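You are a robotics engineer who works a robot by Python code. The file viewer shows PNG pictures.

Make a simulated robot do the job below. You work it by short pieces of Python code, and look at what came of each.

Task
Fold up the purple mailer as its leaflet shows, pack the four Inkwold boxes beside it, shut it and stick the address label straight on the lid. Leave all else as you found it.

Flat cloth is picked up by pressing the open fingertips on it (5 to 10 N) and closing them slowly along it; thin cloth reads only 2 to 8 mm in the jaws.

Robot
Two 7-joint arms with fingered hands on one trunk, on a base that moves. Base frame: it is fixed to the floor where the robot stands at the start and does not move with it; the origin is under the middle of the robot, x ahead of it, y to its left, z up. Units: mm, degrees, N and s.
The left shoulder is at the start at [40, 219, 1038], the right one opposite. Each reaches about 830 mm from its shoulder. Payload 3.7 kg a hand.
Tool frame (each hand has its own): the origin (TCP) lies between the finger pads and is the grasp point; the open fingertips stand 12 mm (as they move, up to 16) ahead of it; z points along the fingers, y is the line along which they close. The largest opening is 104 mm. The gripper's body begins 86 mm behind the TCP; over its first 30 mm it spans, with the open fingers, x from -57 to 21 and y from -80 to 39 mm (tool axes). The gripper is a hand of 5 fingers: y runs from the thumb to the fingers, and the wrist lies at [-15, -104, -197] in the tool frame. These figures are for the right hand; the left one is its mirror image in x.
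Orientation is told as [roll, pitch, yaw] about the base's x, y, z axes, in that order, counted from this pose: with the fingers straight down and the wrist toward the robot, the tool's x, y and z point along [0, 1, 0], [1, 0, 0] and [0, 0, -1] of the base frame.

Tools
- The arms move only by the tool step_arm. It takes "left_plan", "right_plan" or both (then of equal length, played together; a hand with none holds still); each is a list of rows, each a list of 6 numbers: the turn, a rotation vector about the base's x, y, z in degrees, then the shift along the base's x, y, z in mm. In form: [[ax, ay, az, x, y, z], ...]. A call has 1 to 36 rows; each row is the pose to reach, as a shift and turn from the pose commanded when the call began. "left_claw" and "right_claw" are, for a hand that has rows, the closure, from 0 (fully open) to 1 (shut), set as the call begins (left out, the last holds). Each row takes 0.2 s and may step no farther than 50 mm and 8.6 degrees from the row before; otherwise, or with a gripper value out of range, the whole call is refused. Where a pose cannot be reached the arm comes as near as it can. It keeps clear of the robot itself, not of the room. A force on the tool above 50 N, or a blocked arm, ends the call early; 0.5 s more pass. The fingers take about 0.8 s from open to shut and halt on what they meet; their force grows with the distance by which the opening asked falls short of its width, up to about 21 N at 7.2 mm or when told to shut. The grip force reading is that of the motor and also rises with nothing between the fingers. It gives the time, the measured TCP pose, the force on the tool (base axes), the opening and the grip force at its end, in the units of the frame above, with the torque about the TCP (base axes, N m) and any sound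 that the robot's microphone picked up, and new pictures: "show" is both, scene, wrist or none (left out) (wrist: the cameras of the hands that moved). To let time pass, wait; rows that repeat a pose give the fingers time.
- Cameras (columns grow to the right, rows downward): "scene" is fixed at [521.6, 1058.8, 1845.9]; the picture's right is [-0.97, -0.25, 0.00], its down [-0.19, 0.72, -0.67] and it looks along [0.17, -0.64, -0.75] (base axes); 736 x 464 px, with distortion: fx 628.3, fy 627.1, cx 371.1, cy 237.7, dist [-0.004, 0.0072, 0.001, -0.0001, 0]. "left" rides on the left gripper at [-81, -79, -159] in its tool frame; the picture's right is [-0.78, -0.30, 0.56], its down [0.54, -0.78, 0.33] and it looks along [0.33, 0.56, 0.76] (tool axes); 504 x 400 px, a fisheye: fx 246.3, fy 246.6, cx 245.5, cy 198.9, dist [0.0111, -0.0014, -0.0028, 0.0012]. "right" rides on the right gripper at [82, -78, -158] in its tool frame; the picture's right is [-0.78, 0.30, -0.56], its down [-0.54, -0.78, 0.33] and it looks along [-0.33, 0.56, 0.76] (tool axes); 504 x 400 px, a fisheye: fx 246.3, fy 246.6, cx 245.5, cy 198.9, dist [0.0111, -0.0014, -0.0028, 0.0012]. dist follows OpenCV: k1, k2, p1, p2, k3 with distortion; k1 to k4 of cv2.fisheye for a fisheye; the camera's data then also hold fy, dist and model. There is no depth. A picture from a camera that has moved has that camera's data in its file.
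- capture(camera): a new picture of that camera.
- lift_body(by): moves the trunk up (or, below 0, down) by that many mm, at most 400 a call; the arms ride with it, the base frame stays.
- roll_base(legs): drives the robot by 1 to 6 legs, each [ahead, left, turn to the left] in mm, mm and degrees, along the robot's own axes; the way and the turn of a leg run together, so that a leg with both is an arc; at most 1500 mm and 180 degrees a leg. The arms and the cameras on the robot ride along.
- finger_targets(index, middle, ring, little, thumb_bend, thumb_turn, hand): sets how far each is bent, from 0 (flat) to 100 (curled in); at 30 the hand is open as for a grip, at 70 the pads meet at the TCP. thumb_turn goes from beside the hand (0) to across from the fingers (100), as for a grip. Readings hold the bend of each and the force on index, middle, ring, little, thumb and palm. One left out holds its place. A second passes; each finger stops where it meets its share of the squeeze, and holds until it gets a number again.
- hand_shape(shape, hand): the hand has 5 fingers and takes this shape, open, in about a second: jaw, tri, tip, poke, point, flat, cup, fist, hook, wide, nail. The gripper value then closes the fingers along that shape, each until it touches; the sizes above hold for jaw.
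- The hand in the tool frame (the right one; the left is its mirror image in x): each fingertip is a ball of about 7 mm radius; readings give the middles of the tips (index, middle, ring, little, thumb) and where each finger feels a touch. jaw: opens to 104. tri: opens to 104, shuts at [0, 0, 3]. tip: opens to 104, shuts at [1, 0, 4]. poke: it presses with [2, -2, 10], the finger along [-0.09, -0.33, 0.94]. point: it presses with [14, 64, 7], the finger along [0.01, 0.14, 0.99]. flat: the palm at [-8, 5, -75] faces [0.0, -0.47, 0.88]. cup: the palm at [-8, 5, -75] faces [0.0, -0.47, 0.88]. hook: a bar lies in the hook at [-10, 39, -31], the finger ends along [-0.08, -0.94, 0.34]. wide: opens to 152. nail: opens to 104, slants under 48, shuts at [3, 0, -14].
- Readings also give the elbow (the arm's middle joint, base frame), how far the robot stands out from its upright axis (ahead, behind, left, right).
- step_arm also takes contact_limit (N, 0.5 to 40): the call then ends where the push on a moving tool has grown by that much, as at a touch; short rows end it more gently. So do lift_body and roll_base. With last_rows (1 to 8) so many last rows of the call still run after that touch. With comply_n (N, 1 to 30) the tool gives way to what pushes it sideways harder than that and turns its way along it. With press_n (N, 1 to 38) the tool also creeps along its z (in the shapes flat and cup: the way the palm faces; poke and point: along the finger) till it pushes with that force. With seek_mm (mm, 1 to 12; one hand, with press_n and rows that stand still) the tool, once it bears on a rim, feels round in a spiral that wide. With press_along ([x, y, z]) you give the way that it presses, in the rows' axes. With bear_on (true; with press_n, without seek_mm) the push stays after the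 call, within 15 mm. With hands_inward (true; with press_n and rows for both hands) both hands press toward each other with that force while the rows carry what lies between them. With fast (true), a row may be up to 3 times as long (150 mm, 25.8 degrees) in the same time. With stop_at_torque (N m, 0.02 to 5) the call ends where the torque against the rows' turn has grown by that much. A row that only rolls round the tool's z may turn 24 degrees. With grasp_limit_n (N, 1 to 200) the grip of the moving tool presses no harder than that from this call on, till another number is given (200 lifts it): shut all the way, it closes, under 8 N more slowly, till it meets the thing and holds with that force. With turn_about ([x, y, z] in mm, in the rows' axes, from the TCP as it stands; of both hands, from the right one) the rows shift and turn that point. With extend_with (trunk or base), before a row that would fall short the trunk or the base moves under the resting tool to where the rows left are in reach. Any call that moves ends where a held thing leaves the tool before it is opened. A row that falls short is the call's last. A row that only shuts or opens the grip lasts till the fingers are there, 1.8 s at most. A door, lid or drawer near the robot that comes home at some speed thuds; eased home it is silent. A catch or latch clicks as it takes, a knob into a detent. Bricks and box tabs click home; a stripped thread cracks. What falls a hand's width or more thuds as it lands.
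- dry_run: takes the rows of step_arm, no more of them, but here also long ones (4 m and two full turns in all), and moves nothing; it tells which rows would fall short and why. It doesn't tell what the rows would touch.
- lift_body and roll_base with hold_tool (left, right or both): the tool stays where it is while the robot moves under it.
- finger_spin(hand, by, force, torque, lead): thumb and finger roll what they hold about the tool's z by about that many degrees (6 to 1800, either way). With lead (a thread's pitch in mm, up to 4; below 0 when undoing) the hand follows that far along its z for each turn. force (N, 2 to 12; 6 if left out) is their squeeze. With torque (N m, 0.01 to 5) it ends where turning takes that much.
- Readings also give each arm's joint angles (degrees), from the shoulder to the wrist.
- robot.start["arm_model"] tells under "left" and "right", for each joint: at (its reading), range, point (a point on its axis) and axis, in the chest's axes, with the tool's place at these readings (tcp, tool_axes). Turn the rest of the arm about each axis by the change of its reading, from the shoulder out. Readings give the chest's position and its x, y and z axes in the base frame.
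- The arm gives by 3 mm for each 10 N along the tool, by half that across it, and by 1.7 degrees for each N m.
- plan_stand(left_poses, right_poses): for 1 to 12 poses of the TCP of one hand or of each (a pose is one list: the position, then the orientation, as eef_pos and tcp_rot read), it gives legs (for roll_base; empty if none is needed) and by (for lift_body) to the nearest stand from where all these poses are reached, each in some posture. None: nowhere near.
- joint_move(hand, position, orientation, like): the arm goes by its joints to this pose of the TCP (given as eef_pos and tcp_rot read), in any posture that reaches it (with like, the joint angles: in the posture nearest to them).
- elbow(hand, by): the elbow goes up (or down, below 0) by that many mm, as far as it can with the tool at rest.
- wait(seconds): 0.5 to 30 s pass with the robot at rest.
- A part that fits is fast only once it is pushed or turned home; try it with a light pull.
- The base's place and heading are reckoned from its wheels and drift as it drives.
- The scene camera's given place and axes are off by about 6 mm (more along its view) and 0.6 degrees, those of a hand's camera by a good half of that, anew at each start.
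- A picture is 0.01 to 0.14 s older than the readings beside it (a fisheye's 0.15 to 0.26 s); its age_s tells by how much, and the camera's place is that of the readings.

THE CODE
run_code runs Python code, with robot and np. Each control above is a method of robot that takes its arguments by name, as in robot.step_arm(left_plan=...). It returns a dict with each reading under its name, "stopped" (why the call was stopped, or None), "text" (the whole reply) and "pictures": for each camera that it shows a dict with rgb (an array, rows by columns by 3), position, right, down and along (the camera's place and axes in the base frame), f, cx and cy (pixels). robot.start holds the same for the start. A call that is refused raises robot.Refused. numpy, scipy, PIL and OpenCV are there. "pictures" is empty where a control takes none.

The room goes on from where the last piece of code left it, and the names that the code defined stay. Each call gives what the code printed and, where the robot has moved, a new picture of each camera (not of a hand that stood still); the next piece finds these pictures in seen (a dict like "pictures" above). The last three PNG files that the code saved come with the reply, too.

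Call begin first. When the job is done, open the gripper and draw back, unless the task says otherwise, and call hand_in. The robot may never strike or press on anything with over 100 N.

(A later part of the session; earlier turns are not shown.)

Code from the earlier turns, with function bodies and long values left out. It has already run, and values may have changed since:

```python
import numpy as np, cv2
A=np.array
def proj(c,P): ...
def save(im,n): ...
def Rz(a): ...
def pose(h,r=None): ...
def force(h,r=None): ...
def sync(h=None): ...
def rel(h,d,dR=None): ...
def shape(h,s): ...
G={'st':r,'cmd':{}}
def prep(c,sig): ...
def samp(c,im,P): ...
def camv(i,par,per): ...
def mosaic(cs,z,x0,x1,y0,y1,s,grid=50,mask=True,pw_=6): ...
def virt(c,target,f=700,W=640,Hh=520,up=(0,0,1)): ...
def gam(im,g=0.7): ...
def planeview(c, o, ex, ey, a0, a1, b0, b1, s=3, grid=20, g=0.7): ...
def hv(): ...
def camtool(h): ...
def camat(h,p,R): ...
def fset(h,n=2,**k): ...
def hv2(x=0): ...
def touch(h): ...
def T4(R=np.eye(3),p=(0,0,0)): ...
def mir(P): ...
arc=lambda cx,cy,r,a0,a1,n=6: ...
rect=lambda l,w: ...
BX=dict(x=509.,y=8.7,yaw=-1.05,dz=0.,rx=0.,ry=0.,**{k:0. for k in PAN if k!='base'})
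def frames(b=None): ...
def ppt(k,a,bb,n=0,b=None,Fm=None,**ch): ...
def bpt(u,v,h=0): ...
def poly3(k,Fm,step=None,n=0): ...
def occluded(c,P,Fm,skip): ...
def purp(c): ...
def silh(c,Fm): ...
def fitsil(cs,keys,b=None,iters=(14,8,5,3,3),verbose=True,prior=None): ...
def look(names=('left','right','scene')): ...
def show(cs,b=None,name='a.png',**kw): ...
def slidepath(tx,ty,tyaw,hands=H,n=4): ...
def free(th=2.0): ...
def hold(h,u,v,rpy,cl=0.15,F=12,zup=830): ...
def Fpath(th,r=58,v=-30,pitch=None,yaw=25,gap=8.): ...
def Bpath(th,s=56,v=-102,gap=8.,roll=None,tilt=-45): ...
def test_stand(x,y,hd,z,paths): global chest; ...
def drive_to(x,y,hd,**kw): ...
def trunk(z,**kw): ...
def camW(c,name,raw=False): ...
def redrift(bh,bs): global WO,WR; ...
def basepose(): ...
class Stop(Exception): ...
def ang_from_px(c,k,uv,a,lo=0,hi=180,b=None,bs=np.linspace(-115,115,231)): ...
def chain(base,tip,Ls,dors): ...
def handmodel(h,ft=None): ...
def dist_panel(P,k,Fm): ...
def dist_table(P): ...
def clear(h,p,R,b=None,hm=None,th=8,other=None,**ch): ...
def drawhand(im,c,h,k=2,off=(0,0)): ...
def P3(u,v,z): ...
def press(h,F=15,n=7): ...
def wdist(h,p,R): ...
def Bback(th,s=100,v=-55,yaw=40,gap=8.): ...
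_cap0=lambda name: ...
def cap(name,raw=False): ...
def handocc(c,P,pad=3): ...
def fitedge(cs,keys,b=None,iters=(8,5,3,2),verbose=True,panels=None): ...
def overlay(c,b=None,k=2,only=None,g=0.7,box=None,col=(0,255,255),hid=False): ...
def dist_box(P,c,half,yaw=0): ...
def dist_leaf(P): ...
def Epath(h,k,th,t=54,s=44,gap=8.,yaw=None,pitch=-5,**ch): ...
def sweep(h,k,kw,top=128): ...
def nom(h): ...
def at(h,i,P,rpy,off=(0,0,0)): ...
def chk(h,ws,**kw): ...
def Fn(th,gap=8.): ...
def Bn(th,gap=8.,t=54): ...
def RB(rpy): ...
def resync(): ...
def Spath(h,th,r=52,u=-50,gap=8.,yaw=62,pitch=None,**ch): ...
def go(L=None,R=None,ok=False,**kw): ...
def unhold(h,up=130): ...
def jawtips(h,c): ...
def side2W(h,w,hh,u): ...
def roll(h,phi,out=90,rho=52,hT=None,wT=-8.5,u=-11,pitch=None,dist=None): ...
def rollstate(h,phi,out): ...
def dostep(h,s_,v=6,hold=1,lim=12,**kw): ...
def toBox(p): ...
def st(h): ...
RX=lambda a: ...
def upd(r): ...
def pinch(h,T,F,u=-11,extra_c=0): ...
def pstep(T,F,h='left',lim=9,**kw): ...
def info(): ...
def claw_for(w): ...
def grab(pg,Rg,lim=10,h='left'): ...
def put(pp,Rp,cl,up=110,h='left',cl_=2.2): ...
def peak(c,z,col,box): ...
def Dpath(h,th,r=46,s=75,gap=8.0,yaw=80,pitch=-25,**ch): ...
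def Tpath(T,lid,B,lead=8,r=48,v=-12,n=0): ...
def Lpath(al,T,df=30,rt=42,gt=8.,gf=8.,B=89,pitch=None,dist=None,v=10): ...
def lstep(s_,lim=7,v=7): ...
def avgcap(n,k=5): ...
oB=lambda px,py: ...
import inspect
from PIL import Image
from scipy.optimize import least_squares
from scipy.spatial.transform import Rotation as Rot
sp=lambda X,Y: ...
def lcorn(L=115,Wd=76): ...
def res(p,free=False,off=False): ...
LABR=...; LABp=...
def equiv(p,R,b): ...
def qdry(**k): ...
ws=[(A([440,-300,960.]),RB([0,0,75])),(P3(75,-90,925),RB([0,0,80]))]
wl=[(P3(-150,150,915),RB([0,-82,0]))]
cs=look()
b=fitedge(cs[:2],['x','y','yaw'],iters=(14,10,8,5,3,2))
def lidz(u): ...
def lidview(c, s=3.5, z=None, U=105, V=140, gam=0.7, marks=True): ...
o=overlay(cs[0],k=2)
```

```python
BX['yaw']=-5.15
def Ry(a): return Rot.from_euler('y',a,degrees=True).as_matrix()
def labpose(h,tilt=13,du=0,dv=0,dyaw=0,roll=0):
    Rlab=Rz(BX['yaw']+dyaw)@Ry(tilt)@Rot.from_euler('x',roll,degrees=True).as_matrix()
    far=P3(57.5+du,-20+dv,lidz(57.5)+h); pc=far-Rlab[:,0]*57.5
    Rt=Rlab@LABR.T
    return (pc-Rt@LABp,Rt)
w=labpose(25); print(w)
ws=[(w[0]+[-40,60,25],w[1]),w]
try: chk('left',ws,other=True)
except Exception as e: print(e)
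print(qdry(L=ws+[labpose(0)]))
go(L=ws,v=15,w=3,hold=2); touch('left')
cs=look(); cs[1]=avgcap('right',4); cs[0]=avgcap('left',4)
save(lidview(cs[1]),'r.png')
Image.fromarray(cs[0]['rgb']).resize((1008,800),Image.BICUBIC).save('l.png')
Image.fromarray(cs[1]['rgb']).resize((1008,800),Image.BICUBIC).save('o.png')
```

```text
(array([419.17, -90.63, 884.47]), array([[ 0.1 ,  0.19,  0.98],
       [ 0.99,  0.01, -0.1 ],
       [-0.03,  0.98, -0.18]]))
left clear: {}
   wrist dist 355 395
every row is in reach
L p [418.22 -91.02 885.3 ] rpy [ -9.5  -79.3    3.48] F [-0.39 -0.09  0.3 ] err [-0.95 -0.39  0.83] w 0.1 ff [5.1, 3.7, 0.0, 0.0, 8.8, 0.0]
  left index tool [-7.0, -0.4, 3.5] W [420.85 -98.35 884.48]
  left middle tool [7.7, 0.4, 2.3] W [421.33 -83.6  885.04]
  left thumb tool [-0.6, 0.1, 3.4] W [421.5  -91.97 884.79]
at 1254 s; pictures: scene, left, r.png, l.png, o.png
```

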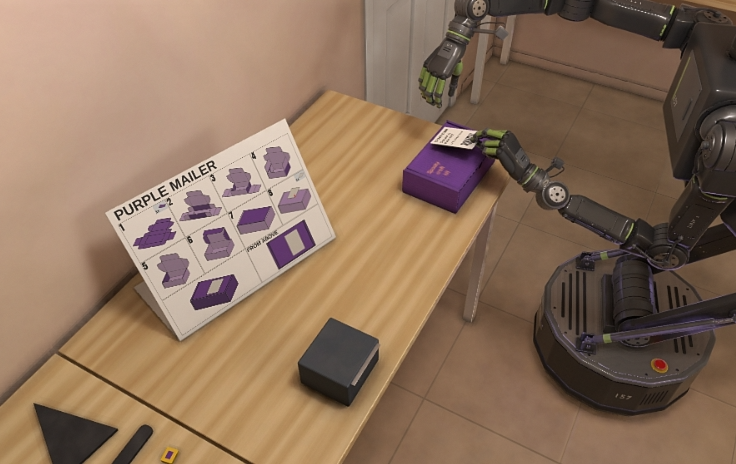

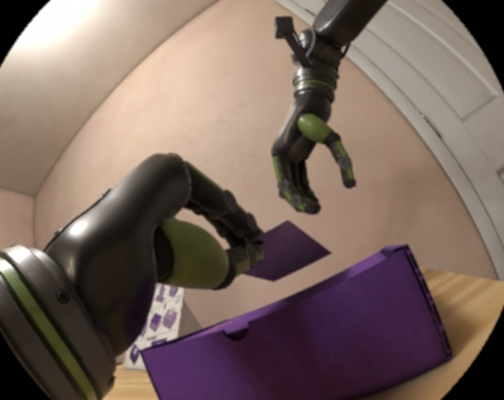

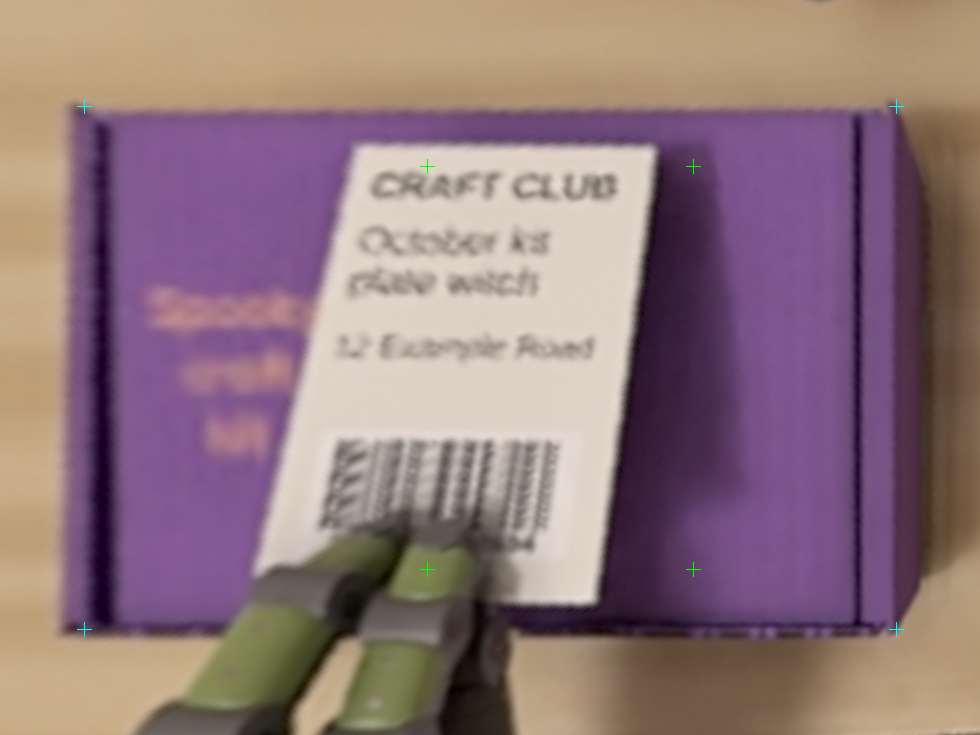

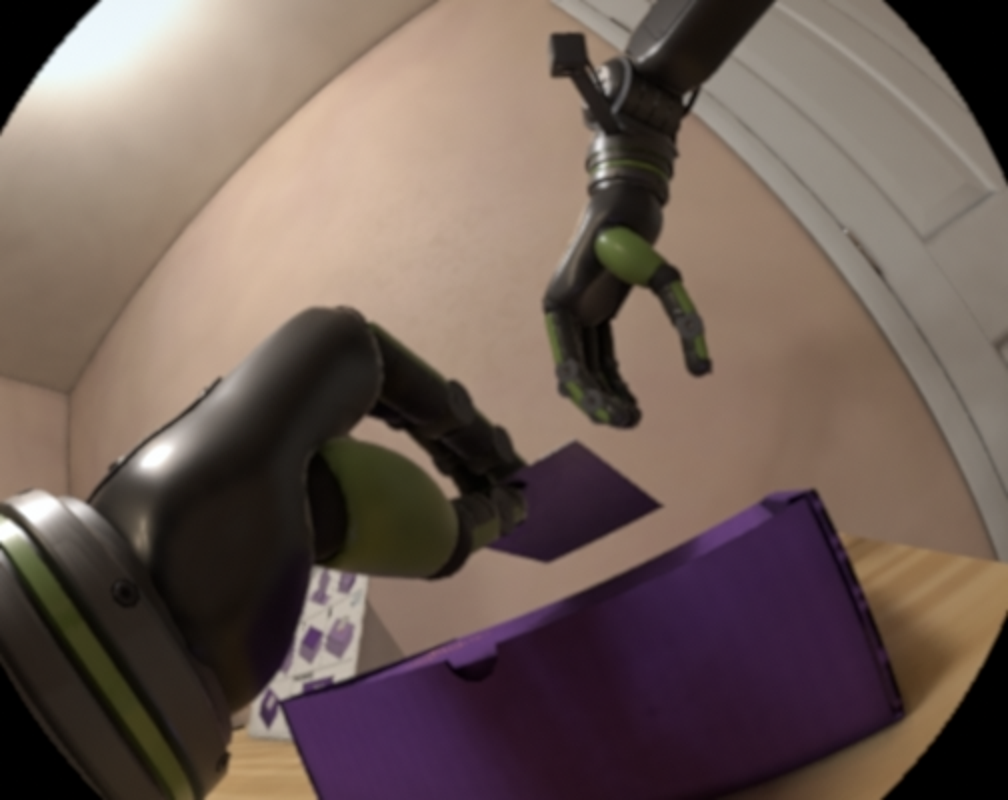

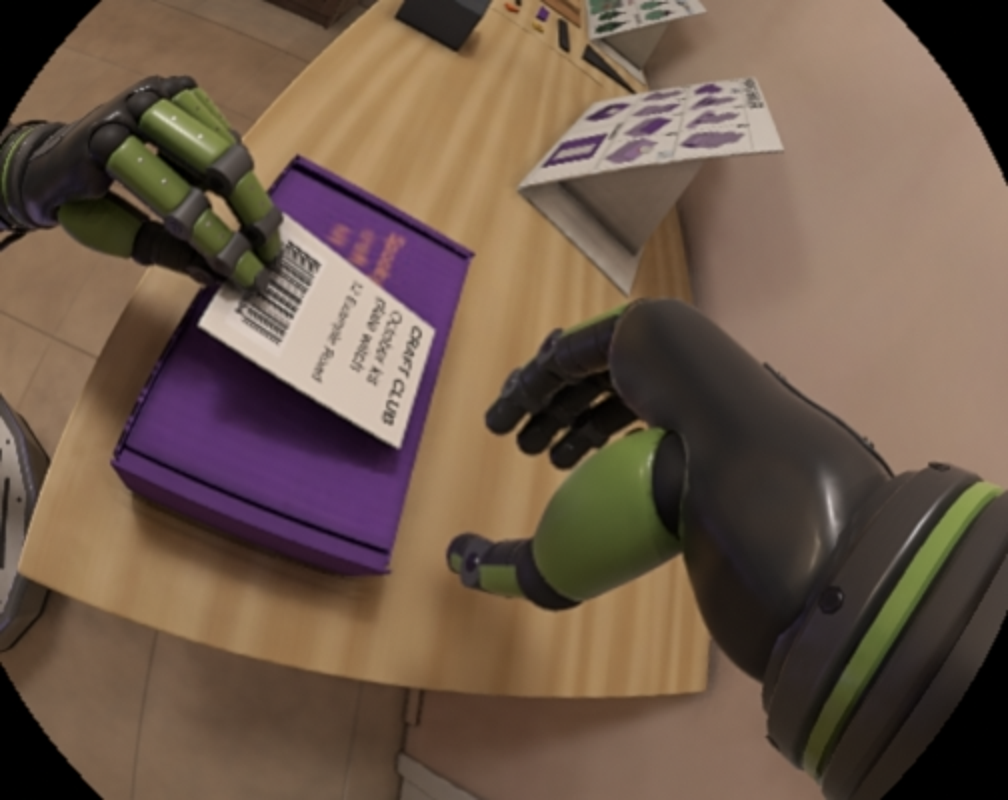

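```python
from scipy.ndimage import map_coordinates, gaussian_filter
def inbox(c,keys=('x','y','yaw')):
    b=fitedge([c],list(keys),b=dict(BX),iters=(6,4,3,2),verbose=True)
    Rb=Rz(b['yaw']); o=A([b['x'],b['y'],b.get('dz',0)]); d=dict(c)
    d['position']=Rb.T@(c['position']-o)
    for k in ('right','down','along'): d[k]=Rb.T@c[k]
    return d,b
def labR(p): return Rz(p[3])@Ry(p[4])@Rot.from_euler('x',p[5],degrees=True).as_matrix()
def edgepts(L=115,Wd=76,n=22):
    E=[];t=np.linspace(.06,.94,n); C=lcorn(L,Wd)
    for nm,a,b in (('far','fl','fr'),('right','fr','nr'),('near','nr','nl'),('left','nl','fl')):
        for s in t: E.append((nm,s,C[a]+(C[b]-C[a])*s,(C[b]-C[a])/np.linalg.norm(C[b]-C[a])))
    return E
def fitlab(cams,p0,free=(0,1,2,3,4,5),rng=(7,4,2.5,2),prior=None,verb=True):
    p=A(p0,float).copy(); E=edgepts(); free=list(free)
    for rg in rng:
        M=[]
        for c,sign,use in cams:
            g=gaussian_filter(c['rgb'].astype(float).mean(2)**0.8,0.5); Rw=labR(p)
            for nm,s,q,d in E:
                if not use(nm,s): continue
                P=p[:3]+Rw@q; u=proj(c,P); t=proj(c,P+Rw@d)-u; t/=np.linalg.norm(t); n=A([-t[1],t[0]])
                if n@(u-proj(c,p[:3]))<0: n=-n
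                ss=np.arange(-rg-1,rg+1.01,0.25); v=map_coordinates(g,[u[1]+ss*n[1],u[0]+ss*n[0]],order=3,prefilter=False)
                gr=-np.gradient(v)*sign; i=np.argmax(gr[3:-3])+3
                if gr[i]<0.5: continue
                w_=np.clip(gr[i-3:i+4],0,None); s0=(ss[i-3:i+4]*w_).sum()/w_.sum()
                M.append((c,q,u+s0*n,n))
        def f(x):
            pp=p.copy(); pp[free]=x; Rw=labR(pp)
            o=[(proj(c,pp[:3]+Rw@q)-m)@n for c,q,m,n in M]
            if prior: o+=list(prior(pp))
            return A(o)
        s=least_squares(f,p[free],loss='soft_l1',f_scale=0.4); p[free]=s.x
    far=p[:3]+labR(p)[:,0]*57.5
    if verb: print('label c',p[:3],'yaw,tilt,roll',p[3:],'far edge',far,'above lid',round(far[2]-lidz(far[0]),1),'n',len(M),'med',np.round(np.median(np.abs(s.fun)),2))
    return p
def labguess():
    pL,RL_=pose('left'); Rb=Rz(BX['yaw']); Rw=Rb.T@RL_@LABR; pc=Rb.T@(pL+RL_@LABp-[BX['x'],BX['y'],0])
    return A([*pc,*Rot.from_matrix(Rw).as_euler('ZYX',degrees=True)])
useR=lambda nm,s: nm in('far','right') or (nm=='left' and s>.3) or (nm=='near' and s<.22)
useL=lambda nm,s: nm in('far','right') or (nm=='left' and s>.7) or (nm=='near' and s<.28)
cR,bR=inbox(cs[1]); cLb,bL=inbox(cs[0],('x','y','yaw','dz'))
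g0=labguess(); print('guess',g0)
p1=fitlab([(cR,1,useR)],g0); p2=fitlab([(cLb,-1,useL)],g0); p3=fitlab([(cR,1,useR),(cLb,-1,useL)],g0)
```

```text
efit x=471.3(0.2) y=-75.0(0.1) yaw=-4.7(0.1) med 0.44 n 262
efit x=469.5(0.4) y=-75.7(0.2) yaw=-5.8(0.2) dz=1.3(0.1) med 0.54 n 221
guess [  0.57 -20.58 873.49  -0.12  12.96   0.16]
label c [ -1.19 -21.33 875.38] yaw,tilt,roll [-0.4  15.22  0.85] far edge [ 54.29 -21.72 860.29] above lid 25.7 n 64 med 0.02
label c [  4.74 -18.93 872.78] yaw,tilt,roll [ 0.59 14.07  0.23] far edge [ 60.52 -18.35 858.81] above lid 24.0 n 56 med 0.01
label c [ -0.83 -19.96 872.82] yaw,tilt,roll [-0.23 14.48  1.18] far edge [ 54.85 -20.18 858.44] above lid 23.8 n 120 med 0.25
at 1254 s; pictures: none, as the robot has not moved
```

```python
def updlab(p):
    # store the measured label pose (box frame) as its pose in the hand
    global LABp,LABR
    pL,RL_=pose('left'); Rb=Rz(BX['yaw'])
    LABR=RL_.T@Rb@labR(p); LABp=RL_.T@(Rb@p[:3]+[BX['x'],BX['y'],0]-pL)
pm=p3.copy(); pm[0]+=1.0; pm[3]=0.0; pm[5]=0.7
updlab(pm)
shape('right','poke') if list(inspect.signature(shape).parameters)[0] in('h','hand') else shape('poke','right')
print(G['st']['right_shape'],G['st']['right_fingertips'])
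Rr=RB([0,0,80]); PK=A([2,-2,10.])
def pokeat(u,v,z,R=None):
    R=Rr if R is None else R
    return (P3(u,v,z)-R@PK,R)
w=labpose(5,tilt=11.5); print(w[0])
print(clear('left',*labpose(0,tilt=11.5),th=14)); print(clear('left',*labpose(0,tilt=9),th=14))
go(L=[w],v=6,w=2,hold=1,contact_limit=2)
wr=[pokeat(55,-30,900),pokeat(47,-20,865)]
try: chk('right',wr,other=True)
except Exception as e: print(e)
print(qdry(R=wr+[pokeat(47,-20,833)]))
go(R=wr,v=15,hold=2)
cs=look(); cs[1]=avgcap('right',3); cs[0]=avgcap('left',3)
save(lidview(cs[1]),'r.png')
Image.fromarray(cs[0]['rgb']).resize((1008,800),Image.BICUBIC).save('l.png')
Image.fromarray(cs[1]['rgb']).resize((1008,800),Image.BICUBIC).save('o.png')
```

```text
poke [[2.2, 3.8, 3.8], [-9.3, -4.9, -41.9], [-24.7, -6.8, -50.3], [-37.5, -8.3, -56.6], [11.3, 1.0, -36.9]]
[418.61 -91.1  860.96]
F~thumb2:-4 F~thumb3:3 F~thumb1:12 lid~thumb2:-1 lid~thumb3:1 T~thumb2:-1 T~thumb3:3
F~thumb2:-8 F~thumb3:1 F~thumb1:12 lid~thumb2:-6 lid~thumb3:-4 T~thumb2:-6 T~thumb3:-0
L p [415.92 -90.42 861.7 ] rpy [-19.2  -81.9   13.28] F [ 0.55 -0.59 -0.5 ] err [-2.69  0.68  0.74] w 0.1 ff [5.3, 4.0, 0.1, 0.1, 9.3, 0.0]
right clear: {'LEAF~little2': 10.0, 'LEAF~little1': 10.0, 'LEAF~little3': 15.0}
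   wrist dist 574 584
every row is in reach
R p [517.91 -97.9  876.1 ] rpy [ 0.2   0.2  75.08] F [0.35 0.7  1.6 ] err [-0.16  1.11  1.1 ] w 0.0 ff [0.0, 0.0, 0.1, 0.1, 0.0, 0.0]
at 1262 s; pictures: scene, right, left, r.png, l.png, o.png
```

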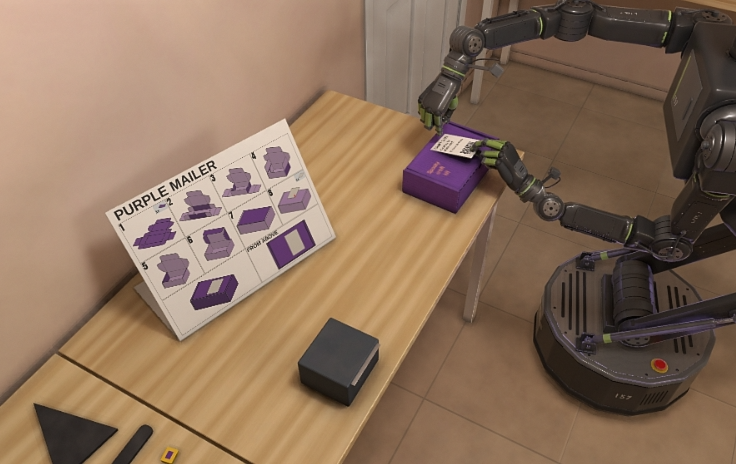

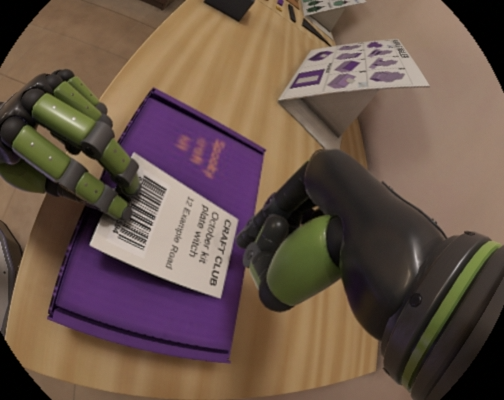

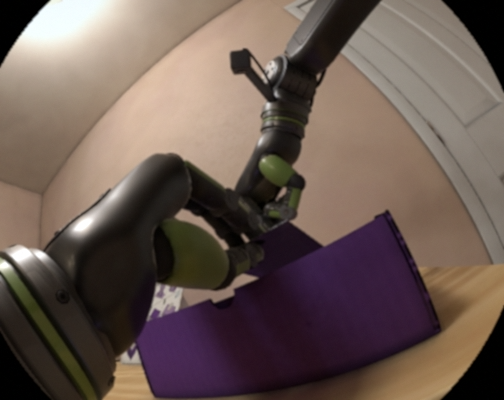

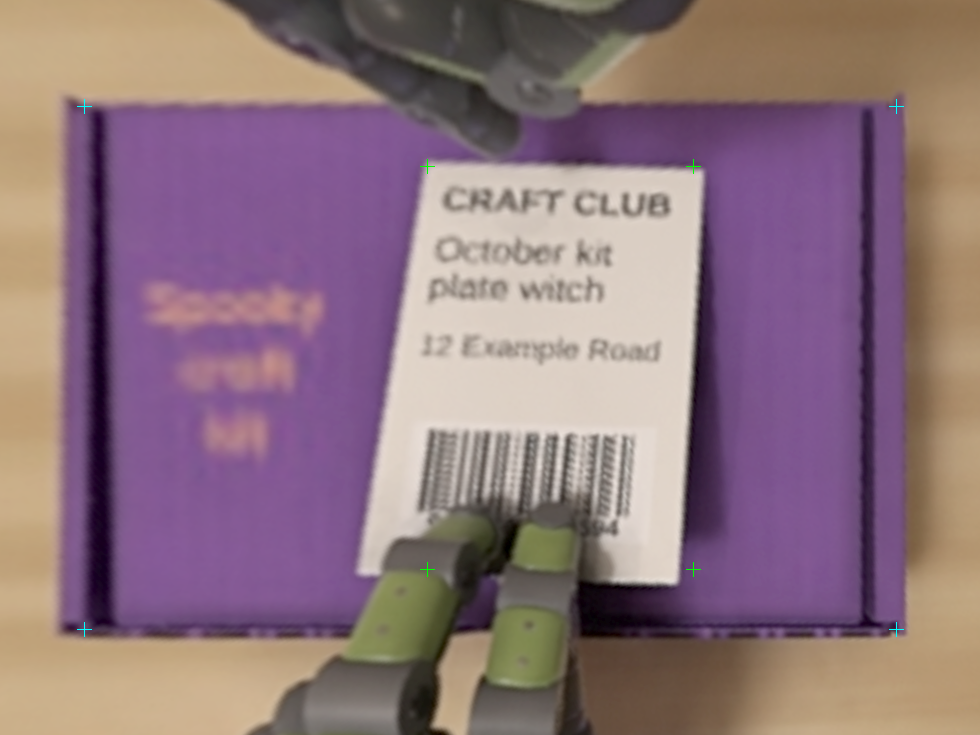

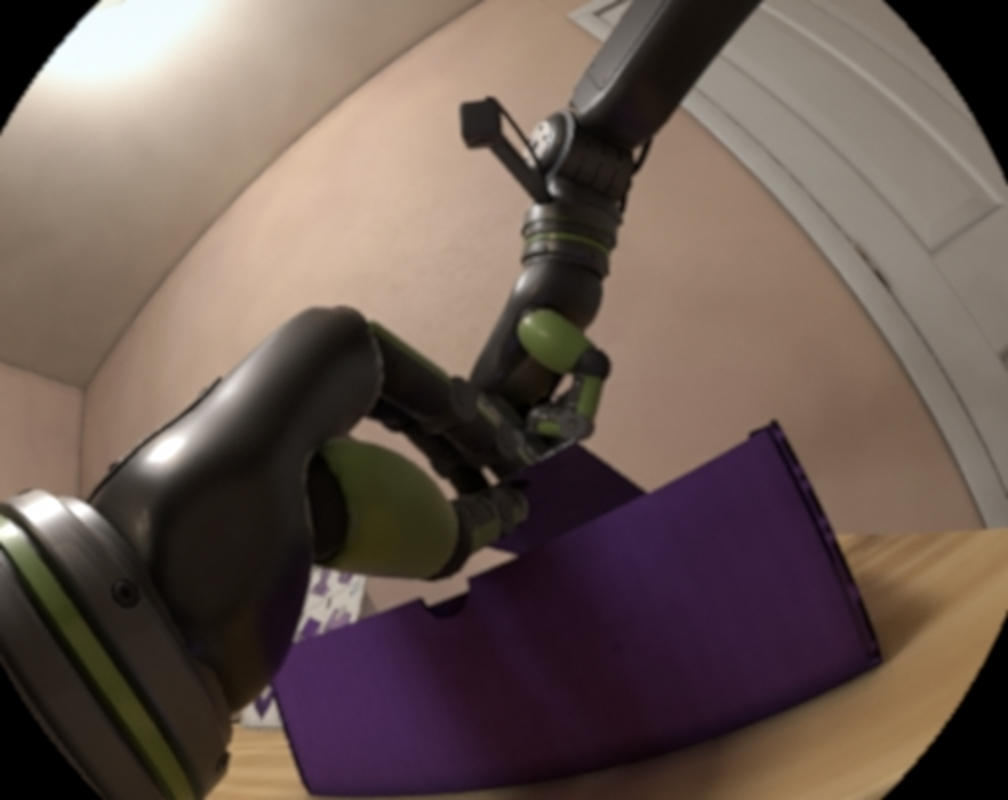

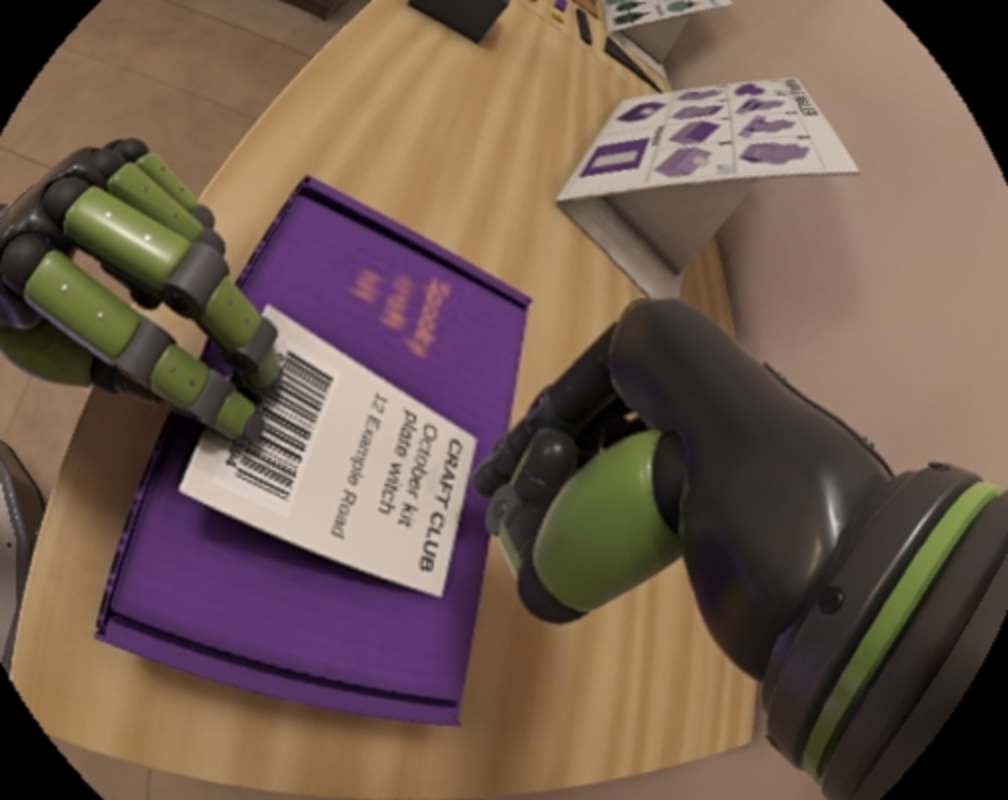

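```python
cR,bR=inbox(cs[1],('x','y','yaw','dz')); cLb,bL=inbox(cs[0],('x','y','yaw','dz'))
g0=labguess(); print('guess',g0)
useR=lambda nm,s: nm in('far','right') or (nm=='left' and s>.1) or (nm=='near' and s<.25)
useL2=lambda nm,s: (nm=='right' and s>.45) or (nm=='left' and .7<s<.8) or (nm=='near' and s<.28)
p1=fitlab([(cR,1,useR)],g0); p3=fitlab([(cR,1,useR),(cLb,-1,useL2)],g0)
cR0,bR0=inbox(cs[1]); p4=fitlab([(cR0,1,useR)],g0)
for t in (13,14,15,16): print(t,clear('left',*labpose(0,tilt=t),th=6))
touch('left'); print(force('left'))
```

```text
efit x=469.4(0.1) y=-76.7(0.2) yaw=-5.2(0.1) dz=6.3(0.3) med 0.51 n 231
efit x=468.7(0.3) y=-75.3(0.3) yaw=-5.6(0.3) dz=0.3(0.1) med 0.43 n 100
guess [ -2.28 -19.93 853.29  -0.38  11.29  -0.23]
label c [ -0.93 -21.77 848.41] yaw,tilt,roll [-1.43 12.8   0.38] far edge [ 55.12 -23.17 835.67] above lid 1.0 n 70 med 0.03
label c [ -1.09 -22.02 849.54] yaw,tilt,roll [-1.44 13.46 -0.4 ] far edge [ 54.82 -23.42 836.16] above lid 1.5 n 87 med 0.22
efit x=468.2(0.2) y=-77.7(0.2) yaw=-5.1(0.1) med 0.48 n 199
label c [  0.18 -20.59 854.61] yaw,tilt,roll [-1.51 12.77  0.39] far edge [ 56.24 -22.06 841.9 ] above lid 7.2 n 70 med 0.05
13 F~thumb2:-1 F~thumb3:5 lid~thumb2:2 lid~thumb3:4 T~thumb2:2
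14 F~thumb2:1 lid~thumb2:5 T~thumb2:5
15 F~thumb2:4
16 
  left index tool [-9.0, 0.1, 3.7] W [417.89 -99.73 862.94]
  left middle tool [9.1, 1.3, 3.6] W [419.89 -81.7  863.31]
  left thumb tool [-1.0, -0.4, 3.0] W [417.99 -91.72 862.17]
[-0.61 -0.45  1.8 ]
at 1262 s; pictures: none, as the robot has not moved
```

```python
updlab(A([-0.5,-21.5,851.5,-1.45,12.9,0.3]))
w=labpose(3,tilt=15); print(w[0])
sync('left')
go(L=[w],v=4,w=1.5,hold=2)
cs=look(); cs[1]=avgcap('right',3); cs[0]=avgcap('left',3)
cR,bR=inbox(cs[1],('x','y','yaw','dz')); cR0,bR0=inbox(cs[1])
g0=labguess(); print('guess',g0)
p1=fitlab([(cR,1,useR)],g0); p4=fitlab([(cR0,1,useR)],g0)
save(lidview(cs[1]),'r.png')
Image.fromarray(cs[0]['rgb']).resize((1008,800),Image.BICUBIC).save('l.png')
```

```text
[418.06 -90.49 865.93]
L p [419.6  -89.88 865.3 ] rpy [-15.9  -79.9   11.68] F [0.3  0.48 0.  ] err [ 1.53  0.62 -0.63] w 0.1 ff [5.2, 4.5, 0.0, 0.1, 9.7, 0.0]
efit x=468.4(0.2) y=-75.8(0.2) yaw=-5.0(0.1) dz=2.9(0.3) med 0.53 n 229
efit x=468.2(0.2) y=-75.8(0.1) yaw=-5.1(0.1) med 0.56 n 226
guess [  3.38 -18.73 851.7    0.57  15.27   0.14]
label c [  1.07 -19.89 851.58] yaw,tilt,roll [ 0.17 14.96 -0.28] far edge [ 56.62 -19.72 836.73] above lid 2.1 n 70 med 0.03
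label c [  1.29 -19.92 854.49] yaw,tilt,roll [ 0.25 14.95 -0.26] far edge [ 56.85 -19.67 839.66] above lid 5.0 n 70 med 0.03
at 1263 s; pictures: scene, left, r.png, l.png
```

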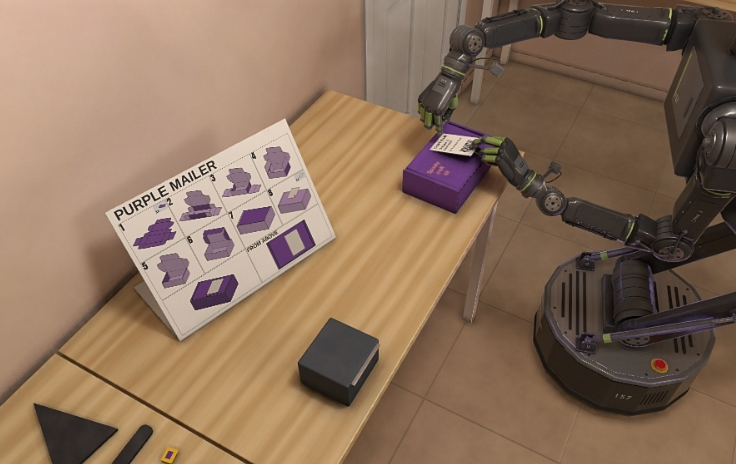

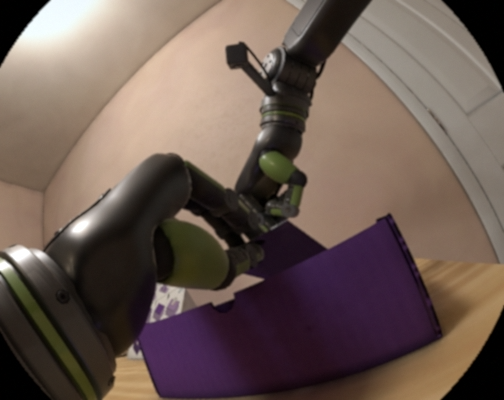

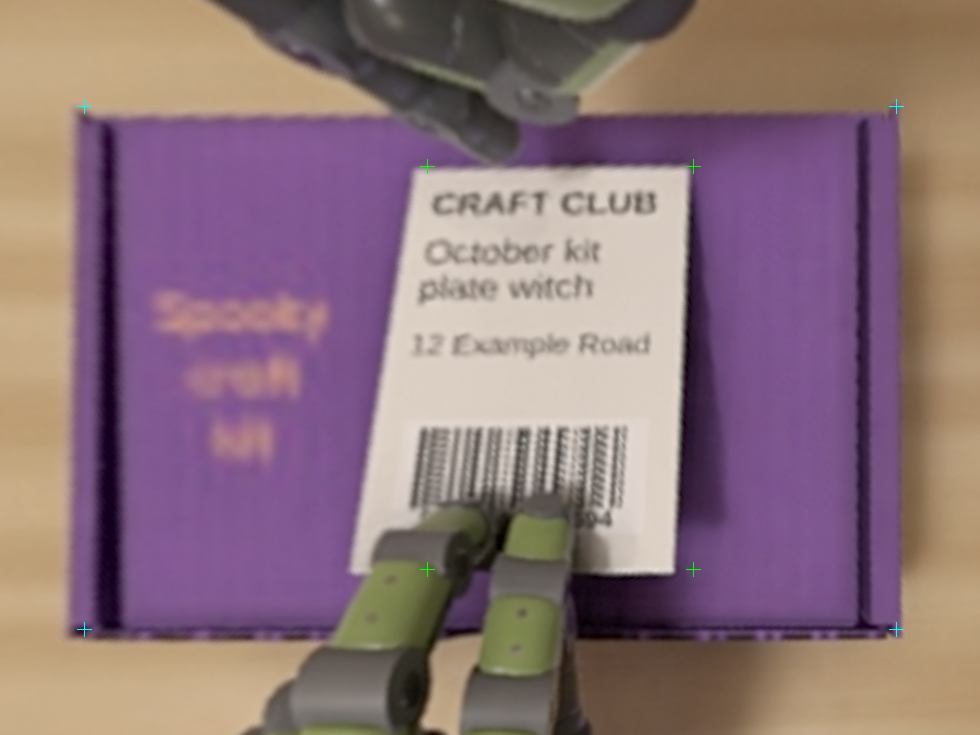

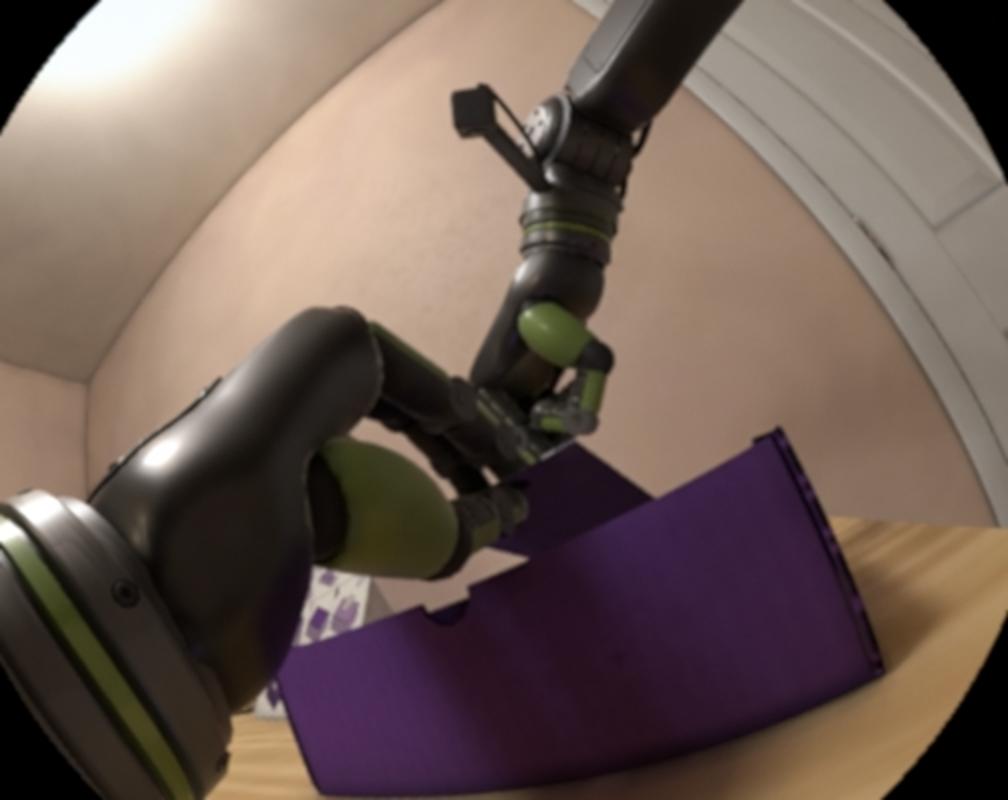

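```python
PK=A([2.2,3.8,10.8])
go(L=[rel('left',[0,0,-3.0])],v=2,hold=1); touch('left')
go(R=[pokeat(47,-20,846)],v=8,hold=1)
r=go(R=[pokeat(47,-20,833)],v=1.5,contact_limit=1.5); touch('right'); touch('left'); print(force('left'),force('right'))
print(toBox(pose('right')[0]+pose('right')[1]@PK))
cs=look(); cs[1]=avgcap('right',3)
cR0,bR0=inbox(cs[1])
useR2=lambda nm,s: (nm=='far' and not .2<s<.85) or nm=='right' or (nm=='left' and .1<s<.8) or (nm=='near' and s<.25)
p4=fitlab([(cR0,1,useR2)],labguess())
save(lidview(cs[1]),'r.png')
Image.fromarray(cs[1]['rgb']).resize((1008,800),Image.BICUBIC).save('o.png')
```

```text
L p [419.33 -89.63 862.1 ] rpy [-16.2  -79.9   11.88] F [ 0.22 -0.05 -0.6 ] err [ 1.27  0.86 -0.83] w 0.1 ff [5.1, 4.4, 0.1, 0.0, 9.4, 0.1]
  left index tool [-8.8, 0.1, 4.2] W [422.85 -98.72 861.92]
  left middle tool [9.9, 0.1, 3.2] W [423.2  -80.01 861.18]
  left thumb tool [-1.4, -1.0, 3.3] W [422.31 -91.32 860.63]
R p [ 517.59 -102.29  856.  ] rpy [ 0.3   0.3  75.08] F [ 0.91 -0.41  0.5 ] err [ 0.84  2.38 -0.8 ] w 0.0 ff [0.0, 0.0, 0.0, 0.1, 0.0, 0.0]
  >> stopped in row 6 (right hand): the force on the tool changed by as much as was asked; the commanded pose now lies on the row's line, as far along as the tool got
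R p [ 517.11 -102.91  851.  ] rpy [ 0.3   0.3  75.08] F [ 0.54  0.33 -0.1 ] err [0. 0. 0.] w 0.0 ff [0.8, 0.1, 0.0, 0.1, 0.0, 0.0]
  right index tool [4.1, 2.3, 11.3] W [513.67 -99.67 839.71]
  left index tool [-8.3, -1.2, 4.3] W [422.62 -98.32 860.61]
  left middle tool [8.6, 0.4, 3.3] W [423.2  -81.35 861.51]
  left thumb tool [-1.2, -1.0, 2.9] W [421.82 -91.12 860.69]
[-0.39 -0.09  1.  ] [ 0.54  0.33 -0.1 ]
[ 47.13 -18.27  78.49]
efit x=468.2(0.2) y=-76.2(0.1) yaw=-5.1(0.1) med 0.53 n 220
label c [  2.46 -18.61 850.99] yaw,tilt,roll [ 1.07 14.45  0.01] far edge [ 58.13 -17.57 836.64] above lid 1.9 n 51 med 0.04
at 1266 s; pictures: scene, right, left, r.png, o.png
```

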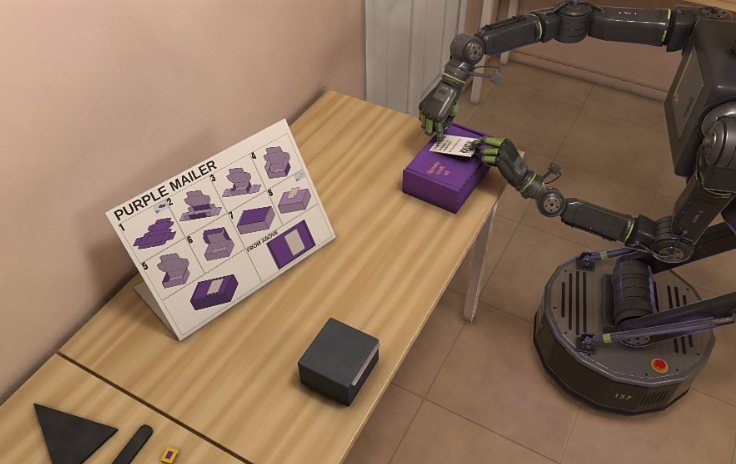

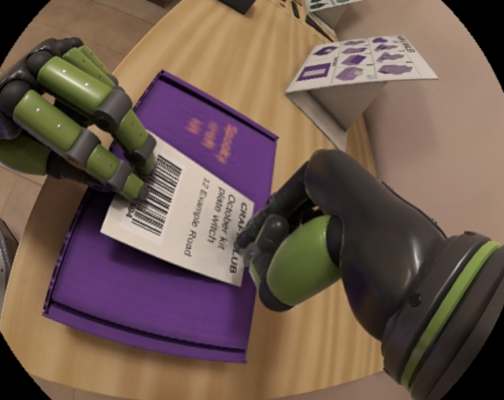

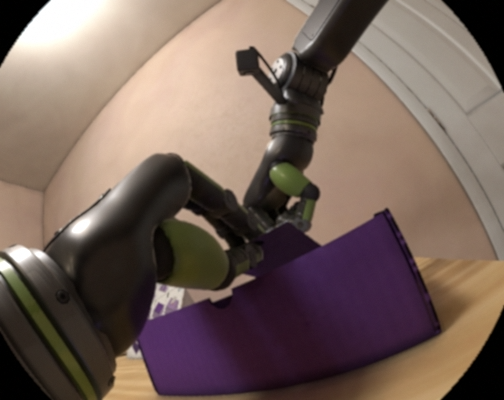

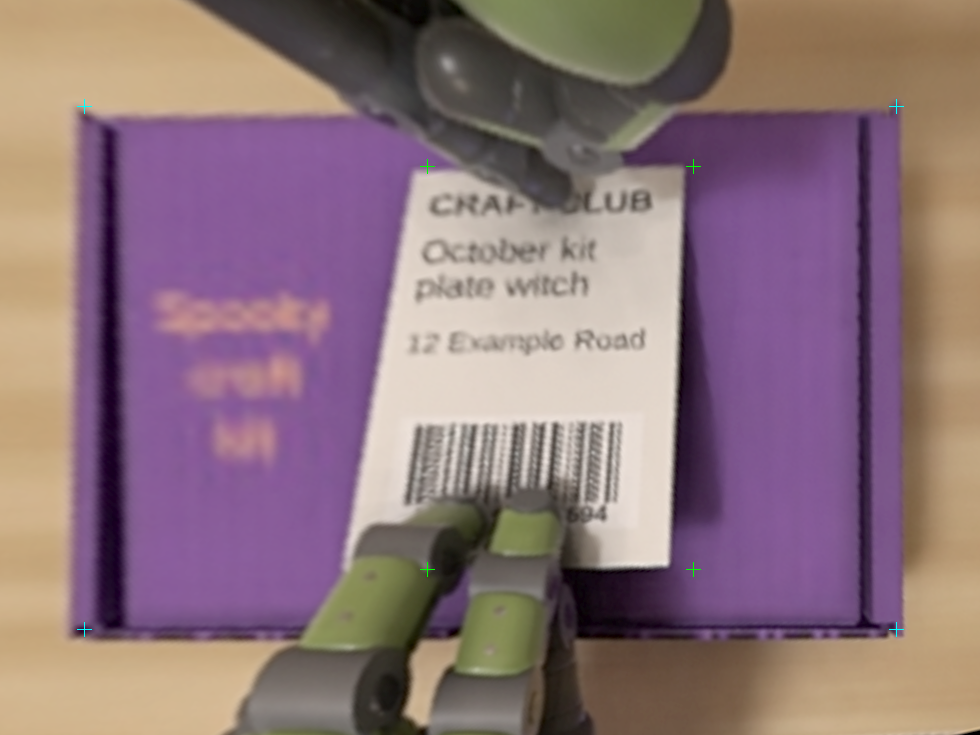

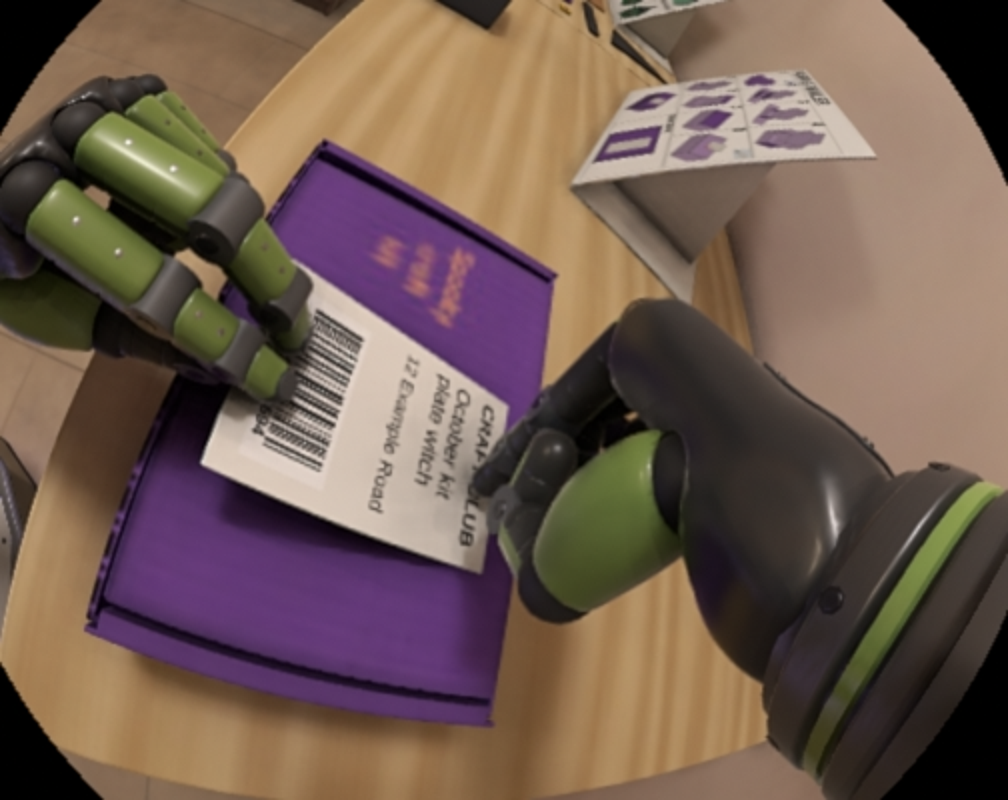

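```python
go(R=[rel('right',[0,0,3.5])],v=3,hold=1)
pL0,RL0=rel('left',[0,0,0])
Rn=Rz(-0.7)@RL0; dv=Rz(BX['yaw'])@A([-0.3,-0.8,0])
go(L=[(pL0+[0,0,2.0],RL0),(pL0+dv+[0,0,2.0],Rn),(pL0+dv+[0,0,0.3],Rn)],v=1.5,w=0.5,hold=1)
def meas(use=None,g=None):
    c=avgcap('right',3); cR0,bR0=inbox(c,('x','y','yaw','dz'))
    p=fitlab([(cR0,1,use or useR2)],labguess() if g is None else g); return c,p
c,p=meas()
save(lidview(c),'r.png')
```

```text
R p [ 517.26 -101.75  852.7 ] rpy [ 0.2   0.3  75.08] F [-0.29 -0.07 -0.4 ] err [ 0.14  1.16 -1.8 ] w 0.0 ff [0.0, 0.0, 0.0, 0.0, 0.0, 0.0]
L p [419.67 -92.43 862.5 ] rpy [-16.5  -79.8   11.68] F [-0.01  0.51  0.8 ] err [ 1.98 -1.16 -0.73] w 0.1 ff [5.0, 4.3, 0.0, 0.1, 9.3, 0.1]
efit x=469.5(0.1) y=-78.0(0.2) yaw=-5.3(0.1) dz=1.3(0.3) med 0.52 n 222
label c [  1.9  -19.55 849.83] yaw,tilt,roll [ 0.59 14.87  0.14] far edge [ 57.47 -18.99 835.07] above lid 0.4 n 51 med 0.21
at 1268 s; pictures: scene, right, r.png
```

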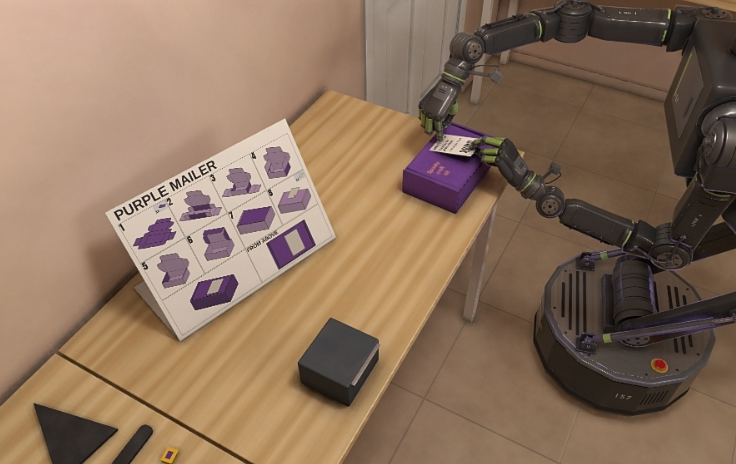

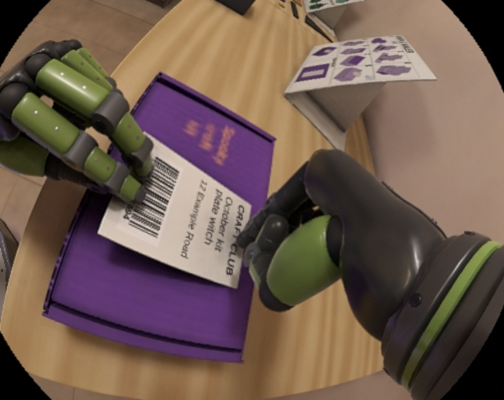

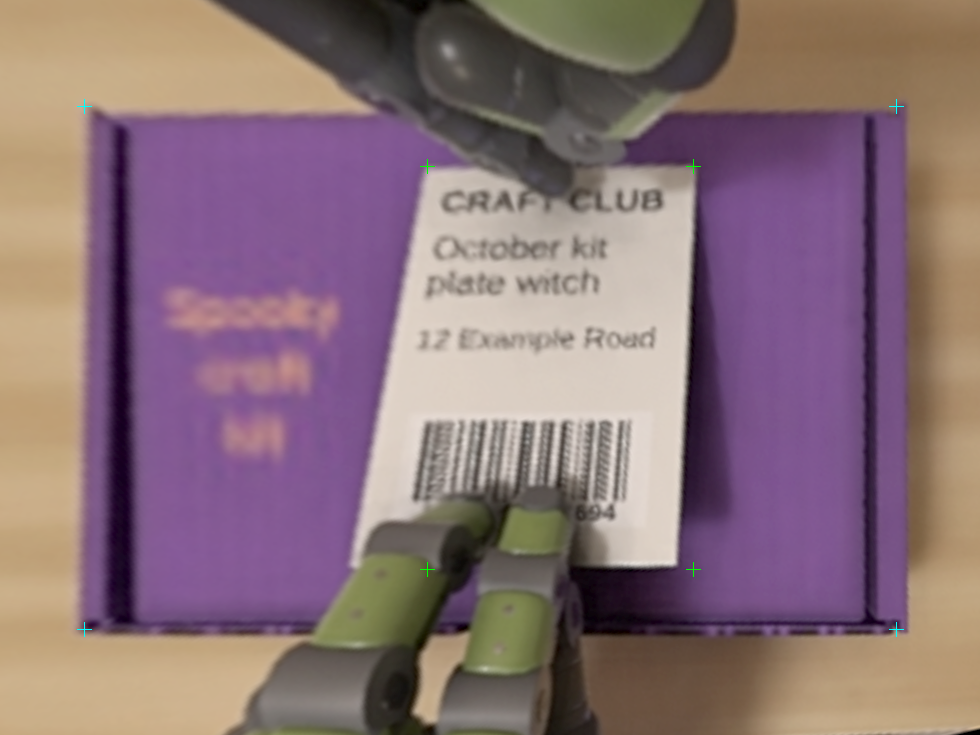

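```python
sync('right')
r=go(R=[rel('right',[0,0,-1.5])],v=1.5,hold=1)
go(R=[rel('right',[0,0,0])],hold=8,press_n=2.5,press_along=[0,0,-1],bear_on=True); touch('right'); touch('left'); print(force('left'),force('right'))
c,p=meas()
save(lidview(c),'r.png')
```

```text
R p [ 517.66 -102.17  852.4 ] rpy [ 0.3   0.3  75.08] F [ 0.12 -0.07 -0.3 ] err [ 0.02 -0.1   1.1 ] w 0.0 ff [0.1, 0.0, 0.0, 0.0, 0.1, 0.0]
R p [ 517.81 -100.59  849.4 ] rpy [ 0.3   0.2  75.08] F [ 0.19 -0.37  1.8 ] err [0. 0. 0.] w 0.0 ff [2.6, 0.1, 0.1, 0.0, 0.1, 0.0]
  right index tool [5.4, 3.2, 11.2] W [513.35 -96.13 838.22]
  left index tool [-8.0, -0.3, 4.4] W [ 423.26 -100.59  862.26]
  left middle tool [9.2, 0.2, 3.1] W [423.44 -83.33 862.12]
  left thumb tool [-1.6, -0.9, 2.8] W [422.09 -94.1  861.62]
[-0.41  0.01 -0.3 ] [ 0.19 -0.37  1.8 ]
efit x=467.8(0.1) y=-77.3(0.1) yaw=-5.1(0.1) dz=3.2(0.3) med 0.51 n 221
label c [  1.76 -19.62 849.02] yaw,tilt,roll [ 0.62 14.91  0.09] far edge [ 57.32 -19.02 834.22] above lid -0.5 n 51 med 0.05
at 1271 s; pictures: scene, right, r.png
```

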